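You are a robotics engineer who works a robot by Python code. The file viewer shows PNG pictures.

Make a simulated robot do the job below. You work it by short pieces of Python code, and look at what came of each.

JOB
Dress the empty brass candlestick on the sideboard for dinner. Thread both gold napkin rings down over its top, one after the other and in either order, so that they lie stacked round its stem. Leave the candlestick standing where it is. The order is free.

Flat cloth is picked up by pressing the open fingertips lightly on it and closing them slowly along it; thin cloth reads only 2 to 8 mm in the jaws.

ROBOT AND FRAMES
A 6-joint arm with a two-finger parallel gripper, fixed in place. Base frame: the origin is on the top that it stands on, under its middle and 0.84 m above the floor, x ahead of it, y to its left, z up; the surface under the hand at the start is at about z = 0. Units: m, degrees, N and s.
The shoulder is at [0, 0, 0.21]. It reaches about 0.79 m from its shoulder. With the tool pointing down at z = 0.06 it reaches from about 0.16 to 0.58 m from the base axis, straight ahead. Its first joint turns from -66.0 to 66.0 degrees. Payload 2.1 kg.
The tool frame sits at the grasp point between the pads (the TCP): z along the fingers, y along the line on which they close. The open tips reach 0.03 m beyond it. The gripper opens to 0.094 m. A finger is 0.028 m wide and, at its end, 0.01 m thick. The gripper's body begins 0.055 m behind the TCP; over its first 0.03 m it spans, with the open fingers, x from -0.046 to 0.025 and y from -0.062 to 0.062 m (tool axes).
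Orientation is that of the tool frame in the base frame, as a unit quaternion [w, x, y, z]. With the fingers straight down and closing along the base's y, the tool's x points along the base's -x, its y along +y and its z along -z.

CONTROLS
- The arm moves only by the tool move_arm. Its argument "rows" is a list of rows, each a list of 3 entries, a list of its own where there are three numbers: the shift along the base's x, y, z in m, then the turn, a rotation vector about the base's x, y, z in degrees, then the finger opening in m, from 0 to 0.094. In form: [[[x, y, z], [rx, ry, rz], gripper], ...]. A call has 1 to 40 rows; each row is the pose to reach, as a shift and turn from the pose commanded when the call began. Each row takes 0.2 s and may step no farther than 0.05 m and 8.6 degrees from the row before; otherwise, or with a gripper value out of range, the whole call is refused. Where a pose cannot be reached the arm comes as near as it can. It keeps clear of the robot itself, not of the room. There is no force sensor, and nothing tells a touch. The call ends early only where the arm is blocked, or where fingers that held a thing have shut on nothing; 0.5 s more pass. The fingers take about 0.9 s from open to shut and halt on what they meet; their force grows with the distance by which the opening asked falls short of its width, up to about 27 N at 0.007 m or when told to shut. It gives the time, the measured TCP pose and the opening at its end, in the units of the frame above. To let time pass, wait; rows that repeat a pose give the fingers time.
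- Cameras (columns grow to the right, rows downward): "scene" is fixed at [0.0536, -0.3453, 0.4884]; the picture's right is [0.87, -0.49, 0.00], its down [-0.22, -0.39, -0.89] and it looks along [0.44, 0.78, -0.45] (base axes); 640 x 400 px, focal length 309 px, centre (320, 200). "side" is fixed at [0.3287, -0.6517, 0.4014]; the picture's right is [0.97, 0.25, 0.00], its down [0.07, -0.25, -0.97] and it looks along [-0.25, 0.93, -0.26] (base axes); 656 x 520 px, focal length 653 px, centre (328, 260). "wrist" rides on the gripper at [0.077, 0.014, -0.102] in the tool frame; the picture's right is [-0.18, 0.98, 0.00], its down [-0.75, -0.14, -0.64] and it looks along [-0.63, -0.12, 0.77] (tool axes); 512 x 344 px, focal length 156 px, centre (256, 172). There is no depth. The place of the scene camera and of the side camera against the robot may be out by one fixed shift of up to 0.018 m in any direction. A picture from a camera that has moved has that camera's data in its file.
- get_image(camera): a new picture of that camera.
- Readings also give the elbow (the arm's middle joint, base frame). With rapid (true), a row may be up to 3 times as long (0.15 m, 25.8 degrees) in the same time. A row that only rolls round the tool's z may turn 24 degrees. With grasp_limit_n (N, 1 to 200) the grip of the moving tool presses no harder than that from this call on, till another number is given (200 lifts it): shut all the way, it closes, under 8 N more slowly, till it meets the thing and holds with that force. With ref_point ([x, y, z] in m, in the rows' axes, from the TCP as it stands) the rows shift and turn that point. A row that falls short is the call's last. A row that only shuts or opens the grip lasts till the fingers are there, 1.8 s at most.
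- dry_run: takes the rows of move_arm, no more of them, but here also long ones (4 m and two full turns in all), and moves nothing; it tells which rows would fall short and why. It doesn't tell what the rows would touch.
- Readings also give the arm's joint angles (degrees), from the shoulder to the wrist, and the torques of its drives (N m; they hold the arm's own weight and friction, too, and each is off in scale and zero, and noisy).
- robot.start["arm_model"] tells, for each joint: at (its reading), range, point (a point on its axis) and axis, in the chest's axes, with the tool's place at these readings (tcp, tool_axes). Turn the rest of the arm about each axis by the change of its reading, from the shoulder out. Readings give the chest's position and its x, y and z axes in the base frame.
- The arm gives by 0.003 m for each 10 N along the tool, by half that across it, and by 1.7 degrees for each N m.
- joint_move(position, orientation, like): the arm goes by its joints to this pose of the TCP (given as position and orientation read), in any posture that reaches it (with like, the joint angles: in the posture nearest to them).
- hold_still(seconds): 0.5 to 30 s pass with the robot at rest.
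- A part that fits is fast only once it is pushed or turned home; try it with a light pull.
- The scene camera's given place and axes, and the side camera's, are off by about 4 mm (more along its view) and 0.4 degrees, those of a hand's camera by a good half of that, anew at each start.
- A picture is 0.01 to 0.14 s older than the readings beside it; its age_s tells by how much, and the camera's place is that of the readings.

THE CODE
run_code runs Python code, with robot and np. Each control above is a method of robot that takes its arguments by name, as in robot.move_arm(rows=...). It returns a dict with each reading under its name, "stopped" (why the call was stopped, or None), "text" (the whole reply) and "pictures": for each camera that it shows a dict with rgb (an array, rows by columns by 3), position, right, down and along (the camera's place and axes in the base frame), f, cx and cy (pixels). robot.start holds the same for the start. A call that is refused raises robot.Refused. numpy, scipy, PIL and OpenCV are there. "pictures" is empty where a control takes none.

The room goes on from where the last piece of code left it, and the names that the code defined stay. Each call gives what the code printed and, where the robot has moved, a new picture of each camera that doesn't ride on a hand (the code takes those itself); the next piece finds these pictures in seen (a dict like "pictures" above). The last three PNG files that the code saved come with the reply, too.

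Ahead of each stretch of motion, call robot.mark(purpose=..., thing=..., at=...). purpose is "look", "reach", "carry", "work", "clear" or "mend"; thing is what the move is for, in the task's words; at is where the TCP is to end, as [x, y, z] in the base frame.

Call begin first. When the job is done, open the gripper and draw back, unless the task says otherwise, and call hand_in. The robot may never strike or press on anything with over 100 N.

Request:
begin()

```text
The code runs in /workdir/runs/start0.
clock: 0.0
position: [0.3469, 0.0232, 0.3413]
orientation: [0.0, 0.0, 1.0, -0.001]
grip_width: 0.0942
joint angles: [-4.1, 2.2, 0.0, 71.9, 0.0, 90.0, 4.1]
joint torques: [-0.09, -10.06, -0.09, -5.16, 0.08, 0.01, -0.06]
elbow: [0.0095, 0.0021, 0.4602]
chest position: [0.0002, 0.0007, 0.2103]
chest axes: [[1.0, -0.0002, 0.0], [0.0002, 1.0, 0.0], [0.0, 0.0, 1.0]]
at 0 s; pictures: scene, side
```

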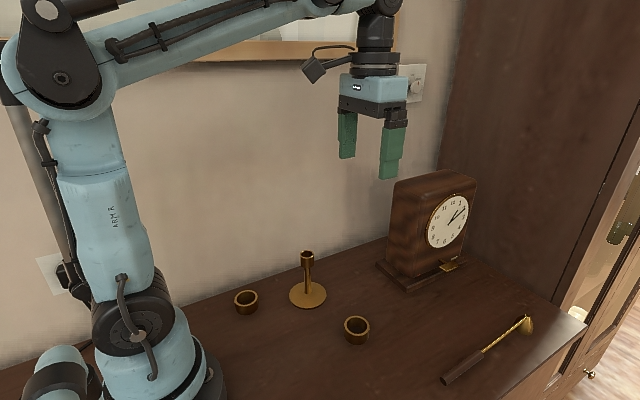

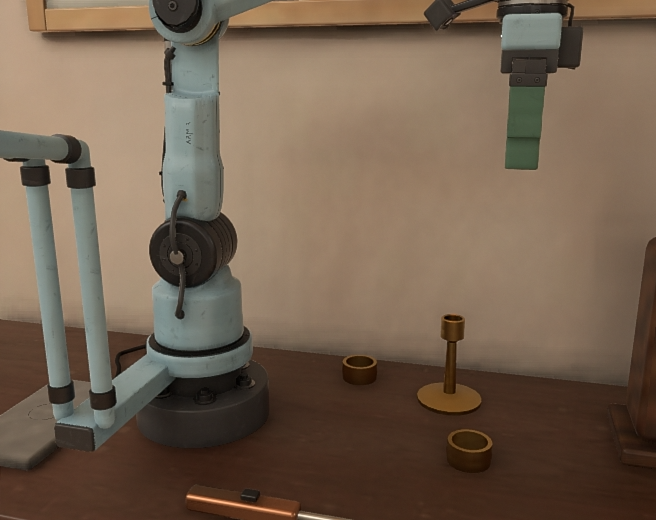

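```python
from PIL import Image
import pickle
print(robot.start.keys())
print(robot.start['arm_model'])
print(robot.start['text'])
P={}
for c in ['scene','side','wrist']:
    r=robot.get_image(camera=c)
    p=r['pictures'][c]; P[c]=p
    print(c,{k:v for k,v in p.items() if k!='rgb'})
def crop(p,box,s,name):
    im=Image.fromarray(p['rgb']).crop(box)
    im=im.resize((im.width*s,im.height*s),Image.BICUBIC); im.save(name)
crop(P['scene'],(215,235,395,360),6,'a.png')
crop(P['side'],(330,300,510,485),6,'b.png')
crop(P['wrist'],(0,0,512,344),2,'c.png')
```

```text
dict_keys(['stopped', 'text', 'clock', 'position', 'orientation', 'grip_width', 'joint angles', 'joint torques', 'elbow', 'chest position', 'chest axes', 'pictures', 'arm_model'])
{'at': [-4.07, 2.23, 0.0, 71.91, 0.01, 89.99, 4.08], 'range': [[-64.0, 64.0], [-52.0, 84.0], [0.0, 0.0], [28.0, 167.0], [-164.0, 164.0], [-115.0, 115.0], [-172.0, 172.0]], 'point': [[0.0, 0.0, -0.11], [0.0, 0.0, 0.0], [0.0029, 0.0002, 0.075], [0.0097, 0.0007, 0.2498], [0.2468, 0.0176, 0.3275], [0.3465, 0.0247, 0.3275], [0.3465, 0.0247, 0.2665]], 'axis': [[0.0, 0.0, -1.0], [0.0, 0.0, 0.0], [0.0, 0.0, 0.0], [0.0, 0.0, 0.0], [0.9975, 0.071, 0.0], [-0.071, 0.9975, 0.0002], [0.0002, 0.0002, -1.0]], 'slides': [False, False, False, False, False, False, False], 'tcp': [0.3465, 0.0247, 0.1314], 'tool_axes': [[-1.0, 0.0001, -0.0002], [0.0002, 1.0, 0.0002], [0.0002, 0.0002, -1.0]]}
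clock: 0.0
position: [0.3469, 0.0232, 0.3413]
orientation: [0.0, 0.0, 1.0, -0.001]
grip_width: 0.0942
joint angles: [-4.1, 2.2, 0.0, 71.9, 0.0, 90.0, 4.1]
joint torques: [-0.09, -10.06, -0.09, -5.16, 0.08, 0.01, -0.06]
elbow: [0.0095, 0.0021, 0.4602]
chest position: [0.0002, 0.0007, 0.2103]
chest axes: [[1.0, -0.0002, 0.0], [0.0002, 1.0, 0.0], [0.0, 0.0, 1.0]]
scene {'position': array([ 0.0536, -0.3453,  0.4884]), 'right': array([ 0.8697, -0.4936,  0.    ]), 'down': array([-0.2209, -0.3892, -0.8943]), 'along': array([ 0.4414,  0.7777, -0.4476]), 'f': 309.1, 'cx': 320.0, 'cy': 200.0, 'age_s': 0.124}
side {'position': array([ 0.3287, -0.6517,  0.4014]), 'right': array([0.9671, 0.2543, 0.    ]), 'down': array([ 0.0662, -0.2517, -0.9656]), 'along': array([-0.2455,  0.9338, -0.2602]), 'f': 653.3, 'cx': 328.0, 'cy': 260.0, 'age_s': 0.107}
wrist {'position': array([0.2705, 0.0383, 0.4438]), 'right': array([ 1.846e-01,  9.828e-01, -5.000e-04]), 'down': array([ 0.7537, -0.1413,  0.6418]), 'along': array([ 0.6306, -0.1189, -0.7669]), 'f': 155.6, 'cx': 256.0, 'cy': 172.0, 'age_s': 0.097}
at 0 s; pictures: a.png, b.png, c.png
```

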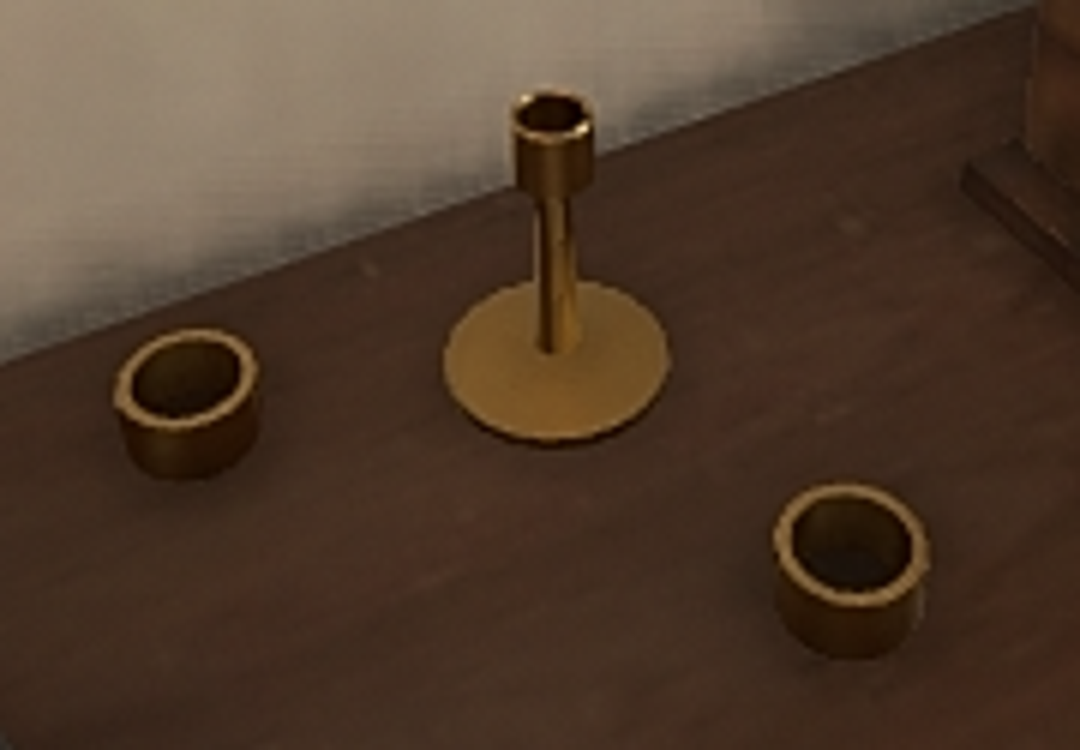

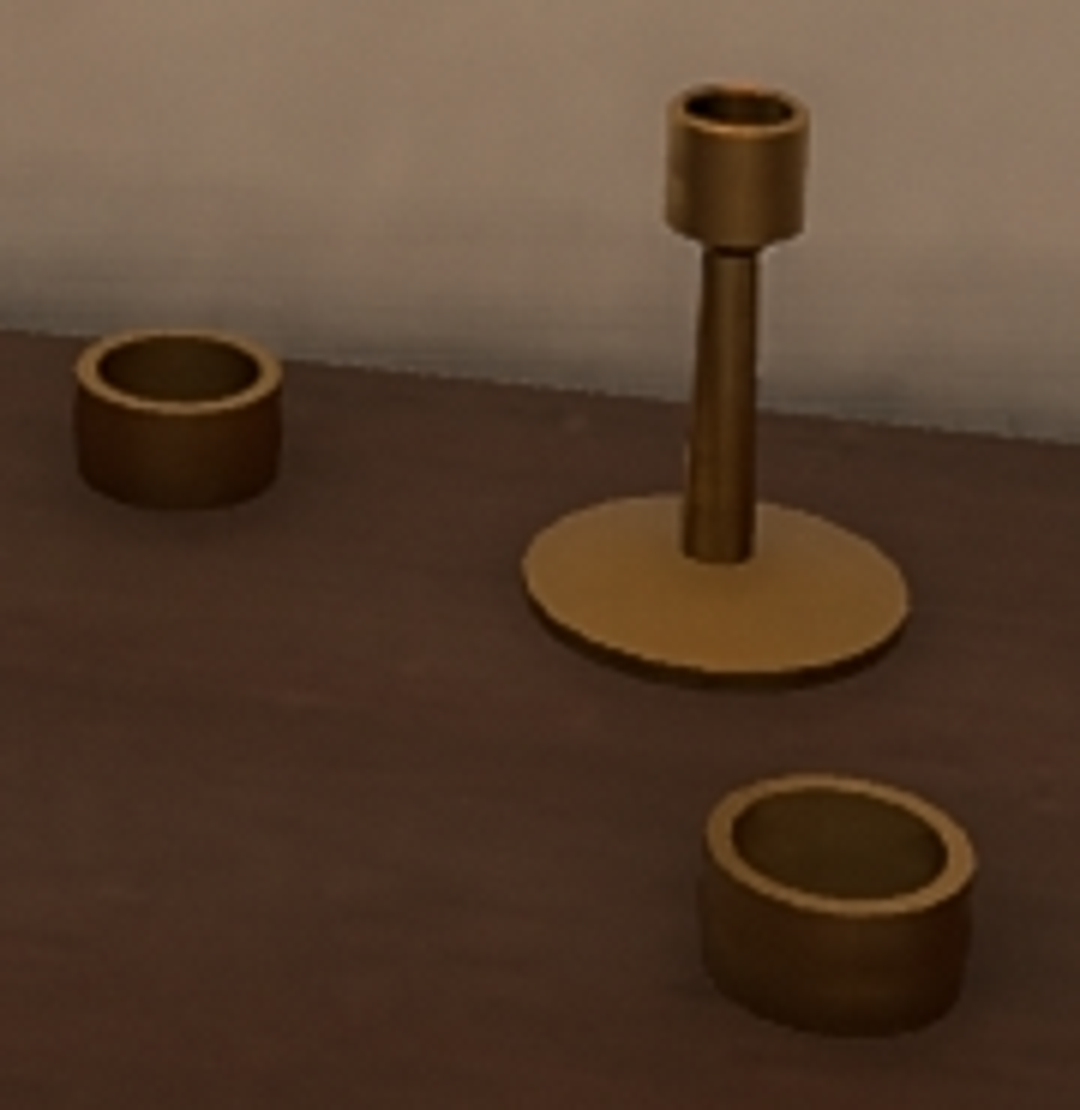

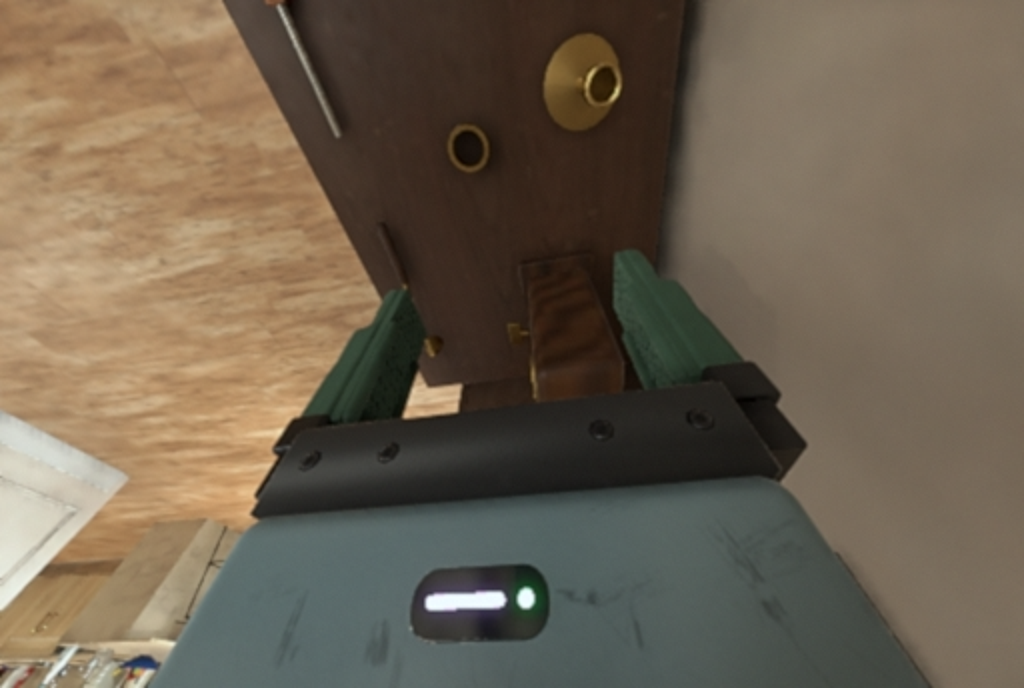

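```python
def ray(p,uv):
    d=p['along']+p['right']*(uv[0]-p['cx'])/p['f']+p['down']*(uv[1]-p['cy'])/p['f']
    return np.array(p['position']),d/np.linalg.norm(d)
def proj(p,X):
    d=np.asarray(X)-p['position']
    z=d@p['along']
    return np.stack([p['cx']+p['f']*(d@p['right'])/z,p['cy']+p['f']*(d@p['down'])/z],-1)
def tri(obs):
    A=np.zeros((3,3));b=np.zeros(3)
    rs=[ray(p,uv) for p,uv in obs]
    for o,d in rs:
        M=np.eye(3)-np.outer(d,d);A+=M;b+=M@o
    X=np.linalg.solve(A,b)
    return X,[np.linalg.norm(np.cross(X-o,d)) for o,d in rs]
def onz(p,uv,z):
    o,d=ray(p,uv);return o+d*(z-o[2])/d[2]
np.set_printoptions(precision=4,suppress=True)
O={'cup':dict(scene=(307,254),side=(453,318.3),wrist=(301,42.7)),
'base':dict(scene=(307.7,295),side=(449.3,397.5),wrist=(291,41.5)),
'A':dict(scene=(246.2,298.2),side=(359.8,361.8)),
'B':dict(scene=(356.8,325.7),side=(470,440.7),wrist=(234,74))}
for k,o in O.items():
    print(k,tri([(P[c],o[c]) for c in ['scene','side']]))
    if 'wrist' in o:
        print('  all',tri([(P[c],o[c]) for c in o]))
        X=tri([(P[c],o[c]) for c in ['scene','side']])[0]
        print('  wrist on z',onz(P['wrist'],o['wrist'],X[2]))
for k,w in [('cup',141/6),('base',386/6),('A',206/6),('B',270/6),('A',162/6),('B',215/6)]:
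    X=tri([(P[c],O[k][c]) for c in ['scene','side']])[0]
    print(k,w*((X-P['side']['position'])@P['side']['along'])/653.3)
crop(P['scene'],(290,30,440,200),6,'a.png')
crop(P['side'],(410,0,600,190),5,'b.png')
crop(P['wrist'],(200,0,340,110),8,'c.png')
```

```text
cup (array([0.2817, 0.1038, 0.1234]), [np.float64(0.006412333566781317), np.float64(0.006412333566781369)])
  all (array([0.2832, 0.1078, 0.1214]), [np.float64(0.007090859304898916), np.float64(0.006015199384758701), np.float64(0.0016805217585352762)])
  wrist on z [0.2847 0.108  0.1234]
base (array([0.2813, 0.1029, 0.0184]), [np.float64(0.007446390674927505), np.float64(0.007446390674927567)])
  all (array([0.2828, 0.1096, 0.0141]), [np.float64(0.00833541689120776), np.float64(0.0071141201356771525), np.float64(0.0016181315552456035)])
  wrist on z [0.2835 0.1102 0.0184]
A (array([0.1598, 0.1357, 0.0394]), [np.float64(0.007090396838151643), np.float64(0.00709039683815166)])
B (array([ 0.3127, -0.0291,  0.0387]), [np.float64(0.006629724266388679), np.float64(0.0066297242663887175)])
  all (array([ 0.3149, -0.0226,  0.0336]), [np.float64(0.0077669648046406374), np.float64(0.006475214306485118), np.float64(0.0020718717531928487)])
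  wrist on z [ 0.3154 -0.0201  0.0387]
cup 0.028394817555306182
base 0.08034723961630645
A 0.045771331691568266
B 0.046819356518225295
A 0.03599493074773815
B 0.03728208019043867
at 0 s; pictures: a.png, b.png, c.png
```

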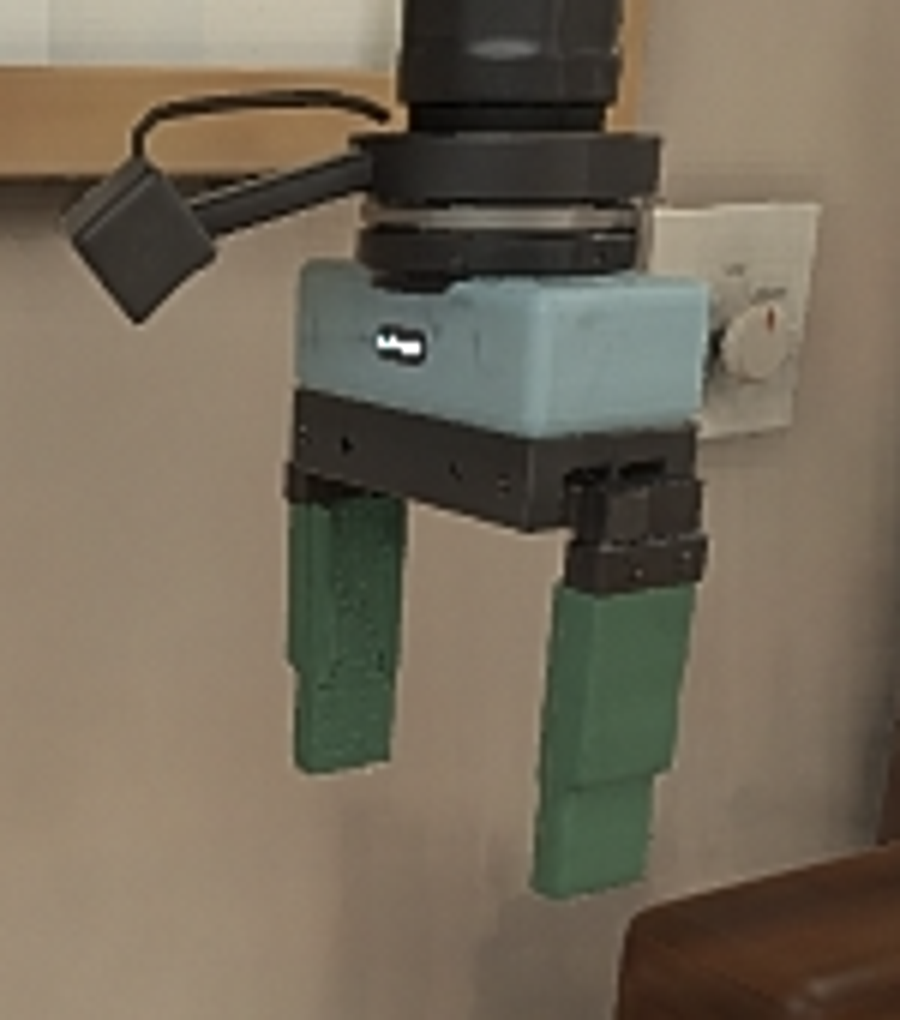

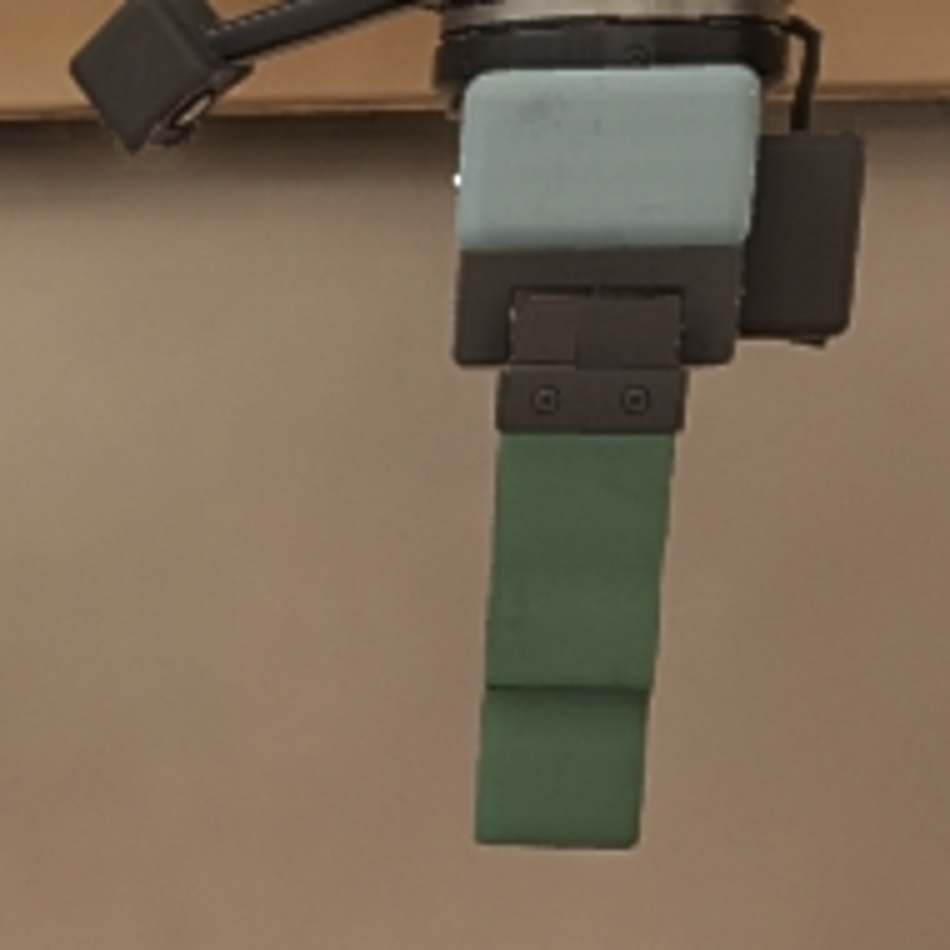

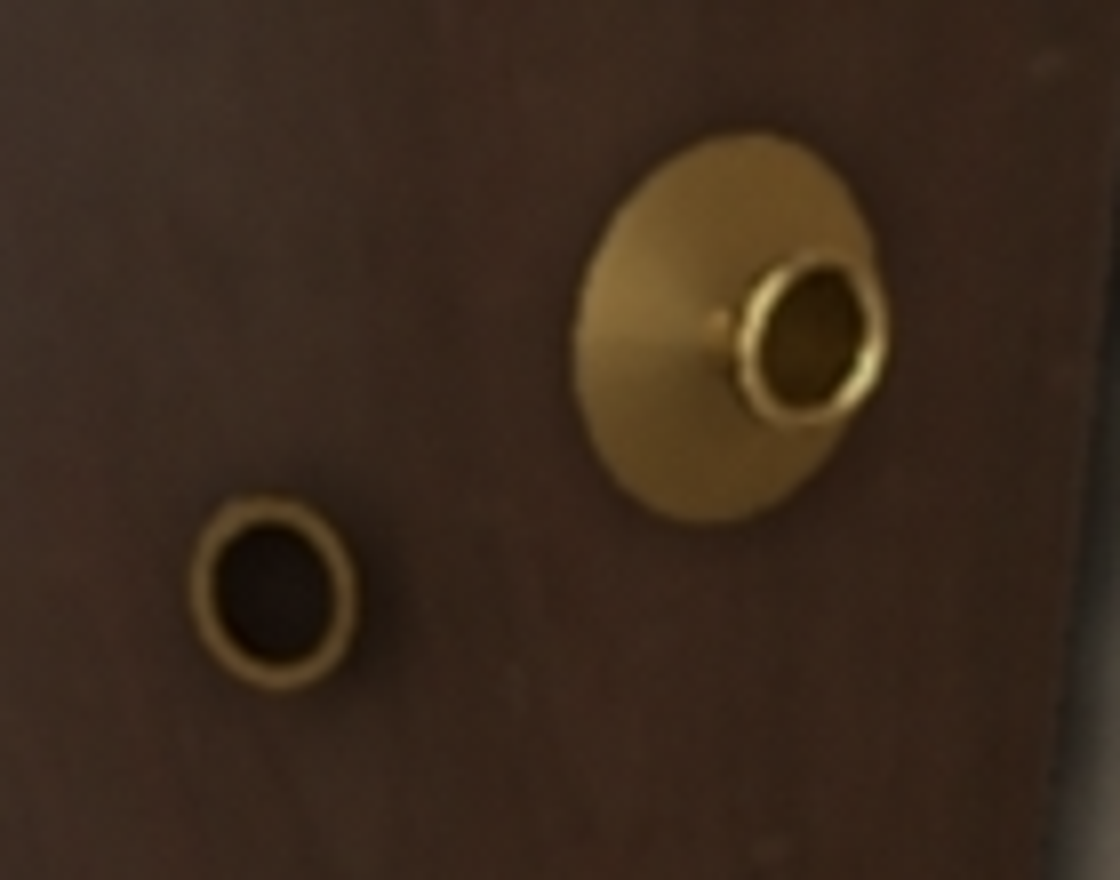

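```python
from scipy.optimize import least_squares
from scipy.spatial.transform import Rotation as R
T=np.array(robot.start['position'])
def fp(dx,dy): return T+np.array([dx,dy,-0.03])
K=[('side',fp(-.014,-.057),(505.2,168.4)),('side',fp(.014,-.057),(538,169.6)),
('scene',fp(-.014,-.057),(553/6+290,898/6+30)),('scene',fp(.014,-.057),(645/6+290,882/6+30)),('scene',fp(-.014,-.047),(533/6+290,886/6+30)),
('scene',fp(-.014,.047),(311/6+290,774/6+30)),('scene',fp(.014,.047),(390/6+290,762/6+30)),('scene',fp(-.014,.057),(297/6+290,765/6+30))]
for c,X,uv in K: print(c,proj(P[c],X),np.array(uv))
for dx in(-.014,.014):
    for dy in (-.047,.047,-.057,.057): print(dx,dy,proj(P['wrist'],fp(dx,dy)))
# wall
for uv in [(343,2),(329,130)]: print('wall',onz(P['wrist'],uv,0))
for uv in [(330,355),(510,374)]: print('wall',onz(P['side'],uv,0))
for uv in [(215,296),(387,236)]: print('wall',onz(P['scene'],uv,0))
crop(P['wrist'],(130,110,410,240),5,'c.png')
crop(P['side'],(110,270,300,460),5,'b.png')
```

```text
side [503.6865 185.6172] [505.2 168.4]
side [535.5805 186.798 ] [538.  169.6]
scene [381.9517 182.9382] [382.1667 179.6667]
scene [396.7415 179.2175] [397.5 177. ]
scene [377.516  180.5732] [378.8333 177.6667]
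scene [342.2358 161.7632] [341.8333 159.    ]
scene [355.7146 159.0882] [355. 157.]
scene [339.0516 160.0655] [339.5 157.5]
-0.014 -0.047 [204.136  141.3379]
-0.014 0.047 [304.7052 123.7729]
-0.014 -0.057 [194.3219 143.052 ]
-0.014 0.057 [316.377  121.7344]
0.014 -0.047 [214.4973 164.3802]
0.014 0.047 [304.3454 150.4817]
0.014 -0.057 [205.6459 165.7494]
0.014 0.057 [314.673  148.8841]
wall [0.2434 0.2151 0.    ]
wall [0.513  0.2178 0.    ]
wall [ 0.0953  0.248  -0.    ]
wall [0.3619 0.2479 0.    ]
wall [0.1057 0.2099 0.    ]
wall [0.5884 0.2083 0.    ]
at 0 s; pictures: c.png, b.png
```

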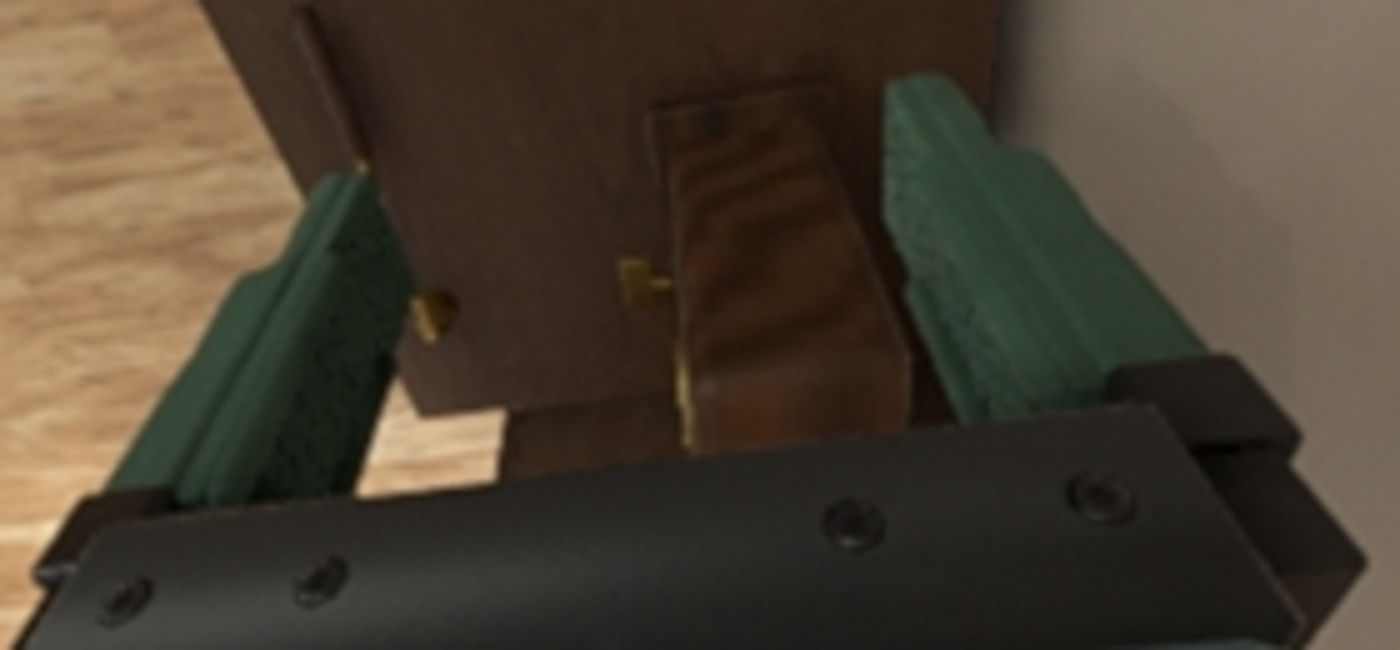

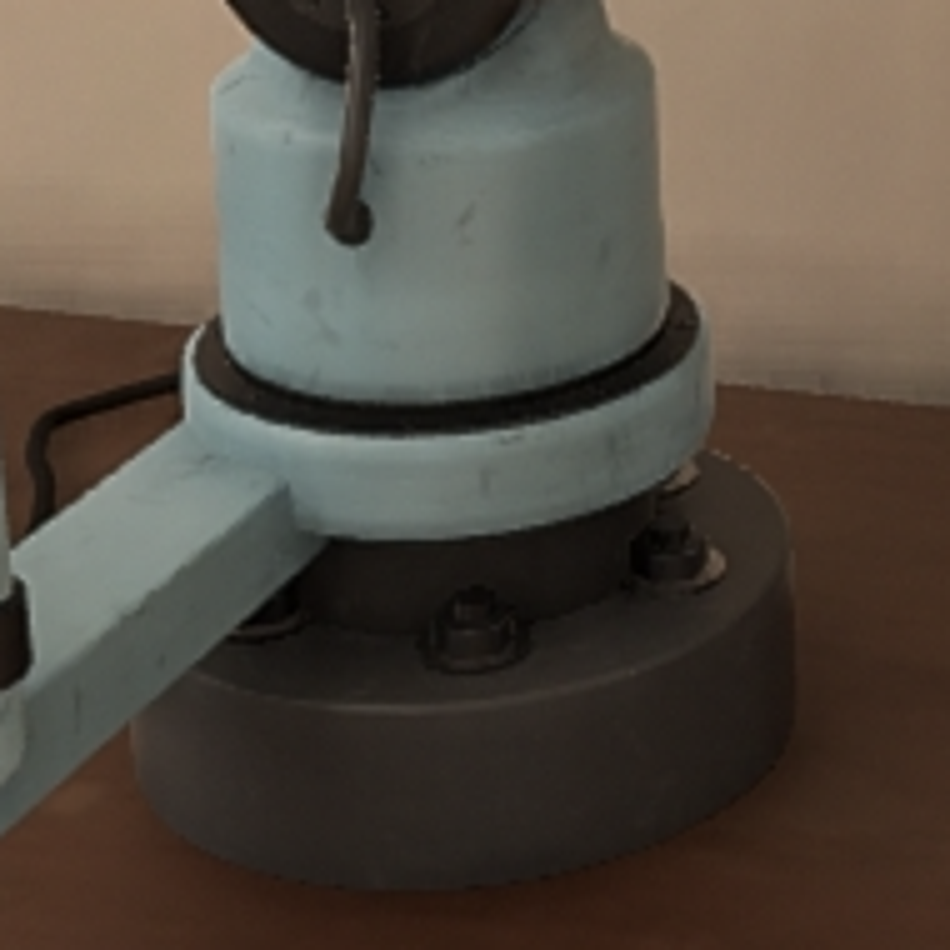

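```python
def q2R(q): return R.from_quat([q[1],q[2],q[3],q[0]])
R0=q2R(robot.start['orientation']).as_matrix()
P['wrist']['Rt']=R0; P['wrist']['T']=T
def corr(p,c6,wrist=False):
    q=dict(p)
    dt=np.array(c6[:3]); rv=np.array(c6[3:])
    if wrist: dt=p['Rt']@dt; rv=p['Rt']@rv
    M=R.from_rotvec(rv).as_matrix()
    q['position']=p['position']+dt
    for k in('right','down','along'): q[k]=M@p[k]
    return q
K2=K+[('wrist',fp(-.014,-.047),(203.6,144.4)),('wrist',fp(-.014,-.057),(194.4,145.6)),('wrist',fp(-.014,.047),(307.4,126)),('wrist',fp(-.014,.057),(319.6,124.2)),('wrist',fp(.014,.047),(307.2,154.4))]
O['cup']['wrist']=(200+812/8,338/8); O['base']['wrist']=(200+727/8,327/8+1.8); O['B']['wrist']=(200+273/8,593/8+.4)
def cams(x): return {c:corr(P[c],x[6*i:6*i+6],c=='wrist') for i,c in enumerate(['scene','side','wrist'])}
def pts(x):
    cx,cy,h,hb,ax,ay,bx,by,hr=x[18:27]
    return dict(cup=[cx,cy,h],base=[cx,cy,hb],A=[ax,ay,hr],B=[bx,by,hr])
def res(x):
    C=cams(x); X=pts(x); r=[]
    for c,Y,uv in K2: r+=list((proj(C[c],Y)-uv)/1.0)
    for k,o in O.items():
        for c,uv in o.items(): r+=list((proj(C[c],X[k])-uv)/0.5)
    for c,uv in [('wrist',(343,2)),('wrist',(329,130)),('side',(330,355)),('side',(510,374)),('scene',(215,296)),('scene',(387,236))]:
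        r.append((onz(C[c],uv,0)[1]-x[27])/0.004)
    r.append((x[21]-0.004)/0.002)
    r+=list(x[0:3]/.01)+list(x[3:6]/.006)+list(x[6:9]/.01)+list(x[9:12]/.006)+list(x[12:15]/.002)+list(x[15:18]/.004)
    return np.array(r)
x0=np.r_[np.zeros(18),.283,.11,.11,.004,.16,.14,.315,-.02,.025,.215]
s=least_squares(res,x0); xb=s.x
print(xb[:18].reshape(3,6)); print(pts(xb),xb[27]); print(np.round(s.fun,1))
print(np.sqrt(np.diag(np.linalg.inv(s.jac.T@s.jac)))[18:])
C=cams(xb)
X=pts(xb)
def zat(p,uv,xy):
    o,d=ray(p,uv); t=((np.array(xy)-o[:2])@d[:2])/(d[:2]@d[:2]); return o+t*d
print('stem base',zat(C['side'],(330+718/6,300+550/6),X['cup'][:2]))
print('cup bottom',zat(C['side'],(330+735/6,300+226/6),X['cup'][:2]))
print('A bottom',zat(C['side'],(330+178/6,300+465/6),X['A'][:2]))
print('B bottom',zat(C['side'],(330+833/6,300+964/6),X['B'][:2]))
for k,w in [('cup',141/6),('base',386/6),('A',206/6),('B',270/6),('A',162/6),('B',215/6)]:
    print(k,w*((X[k]-C['side']['position'])@C['side']['along'])/653.3)
for uv in [(375,264),(408,293),(470,262)]: print('clock',onz(C['scene'],uv,0.0))
```

```text
[[ 0.0039  0.0056 -0.0092  0.003  -0.0035 -0.0005]
 [ 0.0011 -0.0003 -0.0132 -0.0037  0.0025  0.0026]
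 [ 0.0003 -0.0008  0.0042  0.0018  0.0031  0.0011]]
{'cup': [np.float64(0.28381504320155043), np.float64(0.1095685160839661), np.float64(0.11036186074012737)], 'base': [np.float64(0.28381504320155043), np.float64(0.1095685160839661), np.float64(0.0042567059637883195)], 'A': [np.float64(0.16144795990329922), np.float64(0.14345328406611257), np.float64(0.024523253729470874)], 'B': [np.float64(0.3156215313205927), np.float64(-0.023094940407139747), np.float64(0.024523253729470874)]} 0.21034312458640528
[ 0.5  0.2 -0.2 -0.   0.4  0.6  0.1 -0.4 -0.8  0.3  0.1  0.3  0.7 -0.3
 -0.8  0.1  0.8 -0.3  0.   0.2 -0.1  0.4 -0.3  0.1 -0.5 -1.  -0.   0.4
  0.1 -0.1  0.4  0.5  0.3 -0.4 -0.4  0.2 -0.3 -0.4 -0.1 -0.1  0.   0.2
  0.2  0.1  0.1 -0.1  0.  -0.3  0.4  0.9 -0.  -0.3 -0.5 -0.4  0.1  0.4
  0.6 -0.9  0.5 -0.6 -0.1  0.1 -0.  -1.3 -0.6  0.4  0.4  0.2 -0.4  2.1
  0.4  0.8  0.3]
[0.0009 0.0011 0.0011 0.0014 0.0014 0.0023 0.0009 0.0013 0.0016 0.0023]
stem base [0.2842 0.1096 0.0125]
cup bottom [0.2843 0.1096 0.0851]
A bottom [0.1615 0.1435 0.0017]
B bottom [ 0.3157 -0.0231  0.0007]
cup 0.02857816012748286
base 0.08098338087225015
A 0.04619740931032314
B 0.04721622849329063
A 0.03633000149646771
B 0.03759810787428699
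clock [0.4788 0.1257 0.    ]
clock [0.4779 0.0111 0.    ]
clock [0.6898 0.0154 0.    ]
at 0 s; pictures: none, as the robot has not moved
```

```python
from scipy.spatial.transform import Slerp
Rdown=R.from_matrix(np.diag([-1.,1,-1]))
cmd={'p':T.copy(),'R':q2R(robot.start['orientation']),'g':0.094}
def ori(tilt,yaw=0): return R.from_euler('z',yaw,degrees=True)*R.from_euler('y',tilt,degrees=True)*Rdown
def torows(poses):
    return [[list(map(float,np.array(p)-cmd['p'])),list(map(float,(Rr*cmd['R'].inv()).as_rotvec(degrees=True))),float(g)] for p,Rr,g in poses]
def ease(n): 
    t=np.arange(1,n+1)/n; return 0.5*t+0.5*(3*t**2-2*t**3)
def bez(ctrl,R1,g1,n,R0_=None,g0=None,rspan=(0,1),prof=None):
    from math import comb
    ctrl=np.array(ctrl,float);k=len(ctrl)-1
    u=np.linspace(0,1,400)
    B=sum(comb(k,i)*(u**i*(1-u)**(k-i))[:,None]*ctrl[i] for i in range(k+1))
    L=np.r_[0,np.cumsum(np.linalg.norm(np.diff(B,axis=0),axis=1))];L/=L[-1]
    R0_=R0_ if R0_ is not None else cmd['R']; g0=cmd['g'] if g0 is None else g0
    sl=Slerp([0,1],R.concatenate([R0_,R1])); out=[]
    for s in (ease(n) if prof is None else prof):
        s=min(s,1.0); a=float(np.clip((s-rspan[0])/(rspan[1]-rspan[0]),0,1))
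        out.append((np.array([np.interp(s,L,B[:,j]) for j in range(3)]),sl(a),g0+(g1-g0)*a))
    return out
def go(poses,**kw):
    r=robot.move_arm(rows=torows(poses),**kw)
    cmd['p'],cmd['R'],cmd['g']=np.array(poses[-1][0]),poses[-1][1],poses[-1][2]
    print(r['text']); print('cmd',cmd['p'],'stopped',r['stopped']); return r
def wrist():
    r=robot.get_image(camera='wrist');p=r['pictures']['wrist']
    if 'position' in r: p['T']=np.array(r['position']);p['Rt']=q2R(r['orientation']).as_matrix()
    return p,r
for uv in [(150,214.6),(361,190.6)]:
    o,d=ray(C['wrist'],uv); ot=R0.T@(o-T);dt=R0.T@d
    print('body',ot+dt*(0.025-ot[0])/dt[0])
Bxy=np.array(X['B'][:2]);Axy=np.array(X['A'][:2]);Cxy=np.array(X['cup'][:2])
R35=ori(35); off=R35.apply([-0.005,0,0.03]); print(off,R35.apply([-0.014,0,0.03]))
pre=np.r_[Bxy-off[:2],0.085]
test=[(pre,R35,.07),(np.r_[pre[:2],0.036],R35,.07),(np.r_[pre[:2],0.17],R35,.07),(np.r_[Cxy-off[:2],0.17],R35,.07),(np.r_[Cxy-off[:2],0.045],R35,.07),(np.r_[Cxy-off[:2],0.17],R35,.07),(np.r_[Axy,0.16],ori(0),.07),(np.r_[Axy,0.035],ori(0),.07)]
print(robot.dry_run(rows=torows(test))['text'])
print(wrist()[1].keys())
```

```text
body [ 0.025  -0.0464 -0.055 ]
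body [ 0.025   0.0463 -0.0559]
[-0.0131  0.     -0.0274] [-0.0057  0.     -0.0326]
would fall short: row 1, 2, 3, 4, 5, 6 (row 1: joint 5 at its end (1 is at the shoulder); short by 0.055 m and 10.0 degrees; another posture of the arm reaches the last pose)
dict_keys(['stopped', 'text', 'taken', 'pictures'])
at 0 s; pictures: scene, side
```

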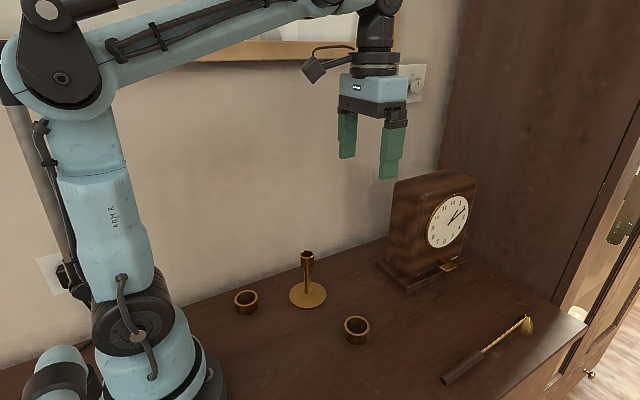

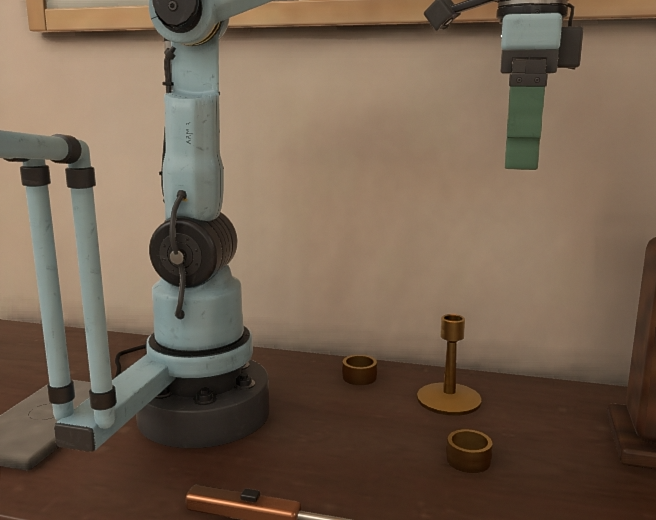

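```python
for yaw in(-55,-60,-65,-70):
    Rg=ori(35,yaw); off=Rg.apply([-0.005,0,0.03])
    test=[(np.r_[xy-off[:2],z],Rg,.07) for xy,z in [(Bxy,.085),(Bxy,.036),(Bxy,.17),(Cxy,.17),(Cxy,.045),(Cxy,.17),(Axy,.17),(Axy,.085),(Axy,.036)]]
    r=robot.dry_run(rows=torows(test)); print(yaw,r['text'],[k for k in r])
```

```text
-55 would fall short: row 1, 2, 3, 9 (row 1: joint 5 at its end (1 is at the shoulder); short by 0.011 m and 3.0 degrees; no clear posture reaches the last pose from here; it does with the tool turned by [-7.0, 10.0, 9.0] degrees about the base axes) ['stopped', 'text', 'would fall short', 'pictures']
-60 would fall short: row 9 (row 9: joint 3 at its end (1 is at the shoulder); short by 0.008 m and 0.0 degrees; no clear posture reaches the last pose from here; it does with the tool turned by [-6.0, 11.0, 9.0] degrees about the base axes) ['stopped', 'text', 'would fall short', 'pictures']
-65 would fall short: row 9 (row 9: joint 3 at its end (1 is at the shoulder); short by 0.012 m and 0.0 degrees; no clear posture reaches the last pose from here; it does with the tool turned by [-5.0, 11.0, 9.0] degrees about the base axes) ['stopped', 'text', 'would fall short', 'pictures']
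-70 would fall short: row 9 (row 9: joint 3 at its end (1 is at the shoulder); short by 0.014 m and 0.0 degrees; no clear posture reaches the last pose from here; it does with the tool turned by [-14.0, -5.0, 0.0] degrees about the base axes) ['stopped', 'text', 'would fall short', 'pictures']
at 0 s; pictures: scene, side
```

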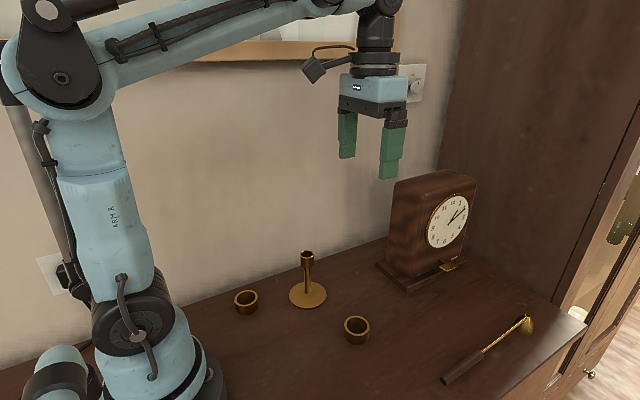

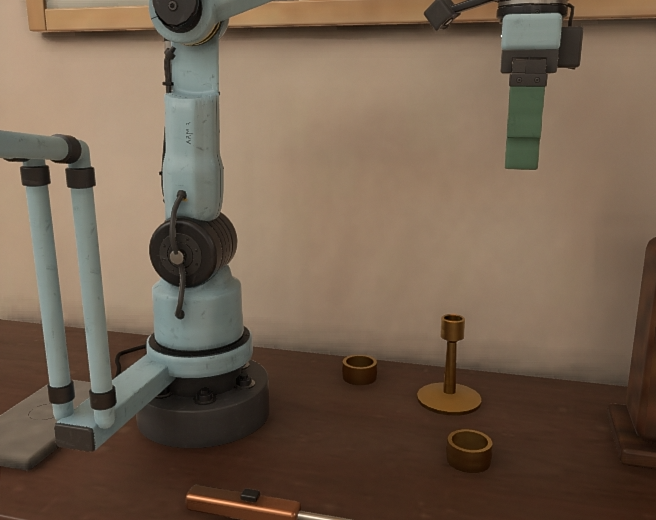

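```python
for tl,yaw in[(25,-55),(25,-60),(28,-60),(0,0)]:
    Rg=ori(tl,yaw); off=Rg.apply([-0.004,0,0.03])
    test=[(np.r_[xy-off[:2],z],Rg,.07) for xy,z in [(Cxy,.17),(Cxy,.065),(Cxy,.17),(Axy,.17),(Axy,.085),(Axy,.034)]]
    print(tl,yaw,robot.dry_run(rows=torows(test))['text'])
RB=ori(35,-65); offB=RB.apply([-0.005,0,0.03])
pre=np.r_[Bxy-offB[:2],0.08]
poses=bez([cmd['p'],np.r_[pre[:2],0.2],pre],RB,0.072,14,rspan=(0,1))
d=robot.dry_run(rows=torows(poses)); print(d['text'])
if not d['would fall short'] or 'no' in str(d['would fall short'])[:5]:
    robot.mark(purpose='reach',thing='gold napkin ring (near one)',at=[float(pre[0]),float(pre[1]),0.036])
    r=go(poses)
    def wrist(r):
        p=robot.get_image(camera='wrist')['pictures']['wrist']
        p['T']=np.array(r['position']);p['Rt']=q2R(r['orientation']).as_matrix(); return p
    W1=wrist(r); crop(W1,(0,0,512,344),3,'c.png')
```

```text
25 -55 every row is in reach
25 -60 every row is in reach
28 -60 every row is in reach
0 0 every row is in reach
every row is in reach
Traceback (most recent call last):
  File "code7", line 10, in <module>
    if not d['would fall short'] or 'no' in str(d['would fall short'])[:5]:
           ~^^^^^^^^^^^^^^^^^^^^
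KeyError: 'would fall short'
at 0 s; pictures: scene, side
```

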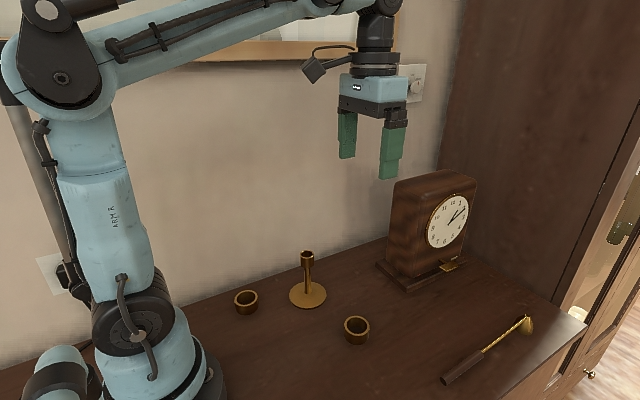

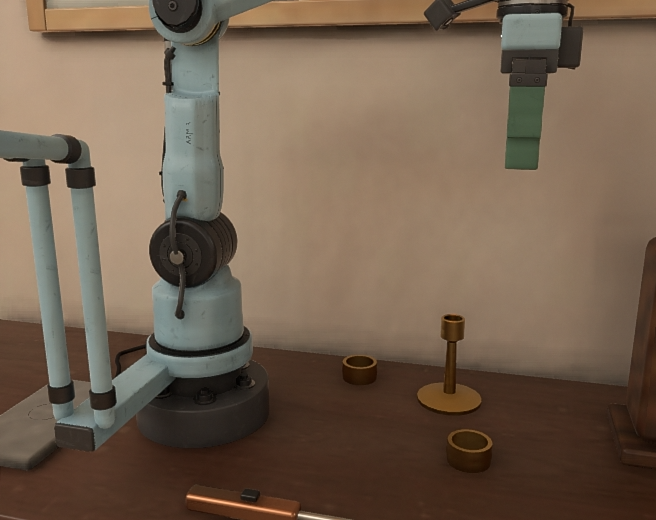

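```python
robot.mark(purpose='reach',thing='gold napkin ring (near one)',at=[float(pre[0]),float(pre[1]),0.036])
r=go(poses)
def wrist(r):
    p=robot.get_image(camera='wrist')['pictures']['wrist']
    p['T']=np.array(r['position']);p['Rt']=q2R(r['orientation']).as_matrix(); return p
def snap(r):
    S={c:robot.get_image(camera=c)['pictures'][c] for c in('scene','side')}
    S['wrist']=wrist(r); S['r']=r; return S
S1=snap(r); crop(S1['wrist'],(0,0,512,344),3,'c.png'); crop(S1['side'],(400,290,600,490),5,'b.png'); crop(S1['scene'],(280,230,420,360),7,'a.png')
```

```text
clock: 3.2
position: [0.3201, -0.033, 0.0815]
orientation: [-0.254, 0.512, 0.804, 0.161]
grip_width: 0.0729
joint angles: [20.2, 29.8, 0.0, 137.9, 26.2, 114.1, 50.5]
joint torques: [0.26, -12.92, -0.15, -3.71, 0.47, 0.53, -0.04]
elbow: [0.1166, -0.0447, 0.4277]
joints allow a turn about the tool's z of: [120.0, -220.0]
chest position: [0.0002, 0.0007, 0.2103]
chest axes: [[1.0, 0.0, 0.0], [0.0, 1.0, 0.0], [0.0, 0.0, 1.0]]
cmd [ 0.3212 -0.035   0.08  ] stopped None
at 4 s; pictures: scene, side, c.png, b.png, a.png
```

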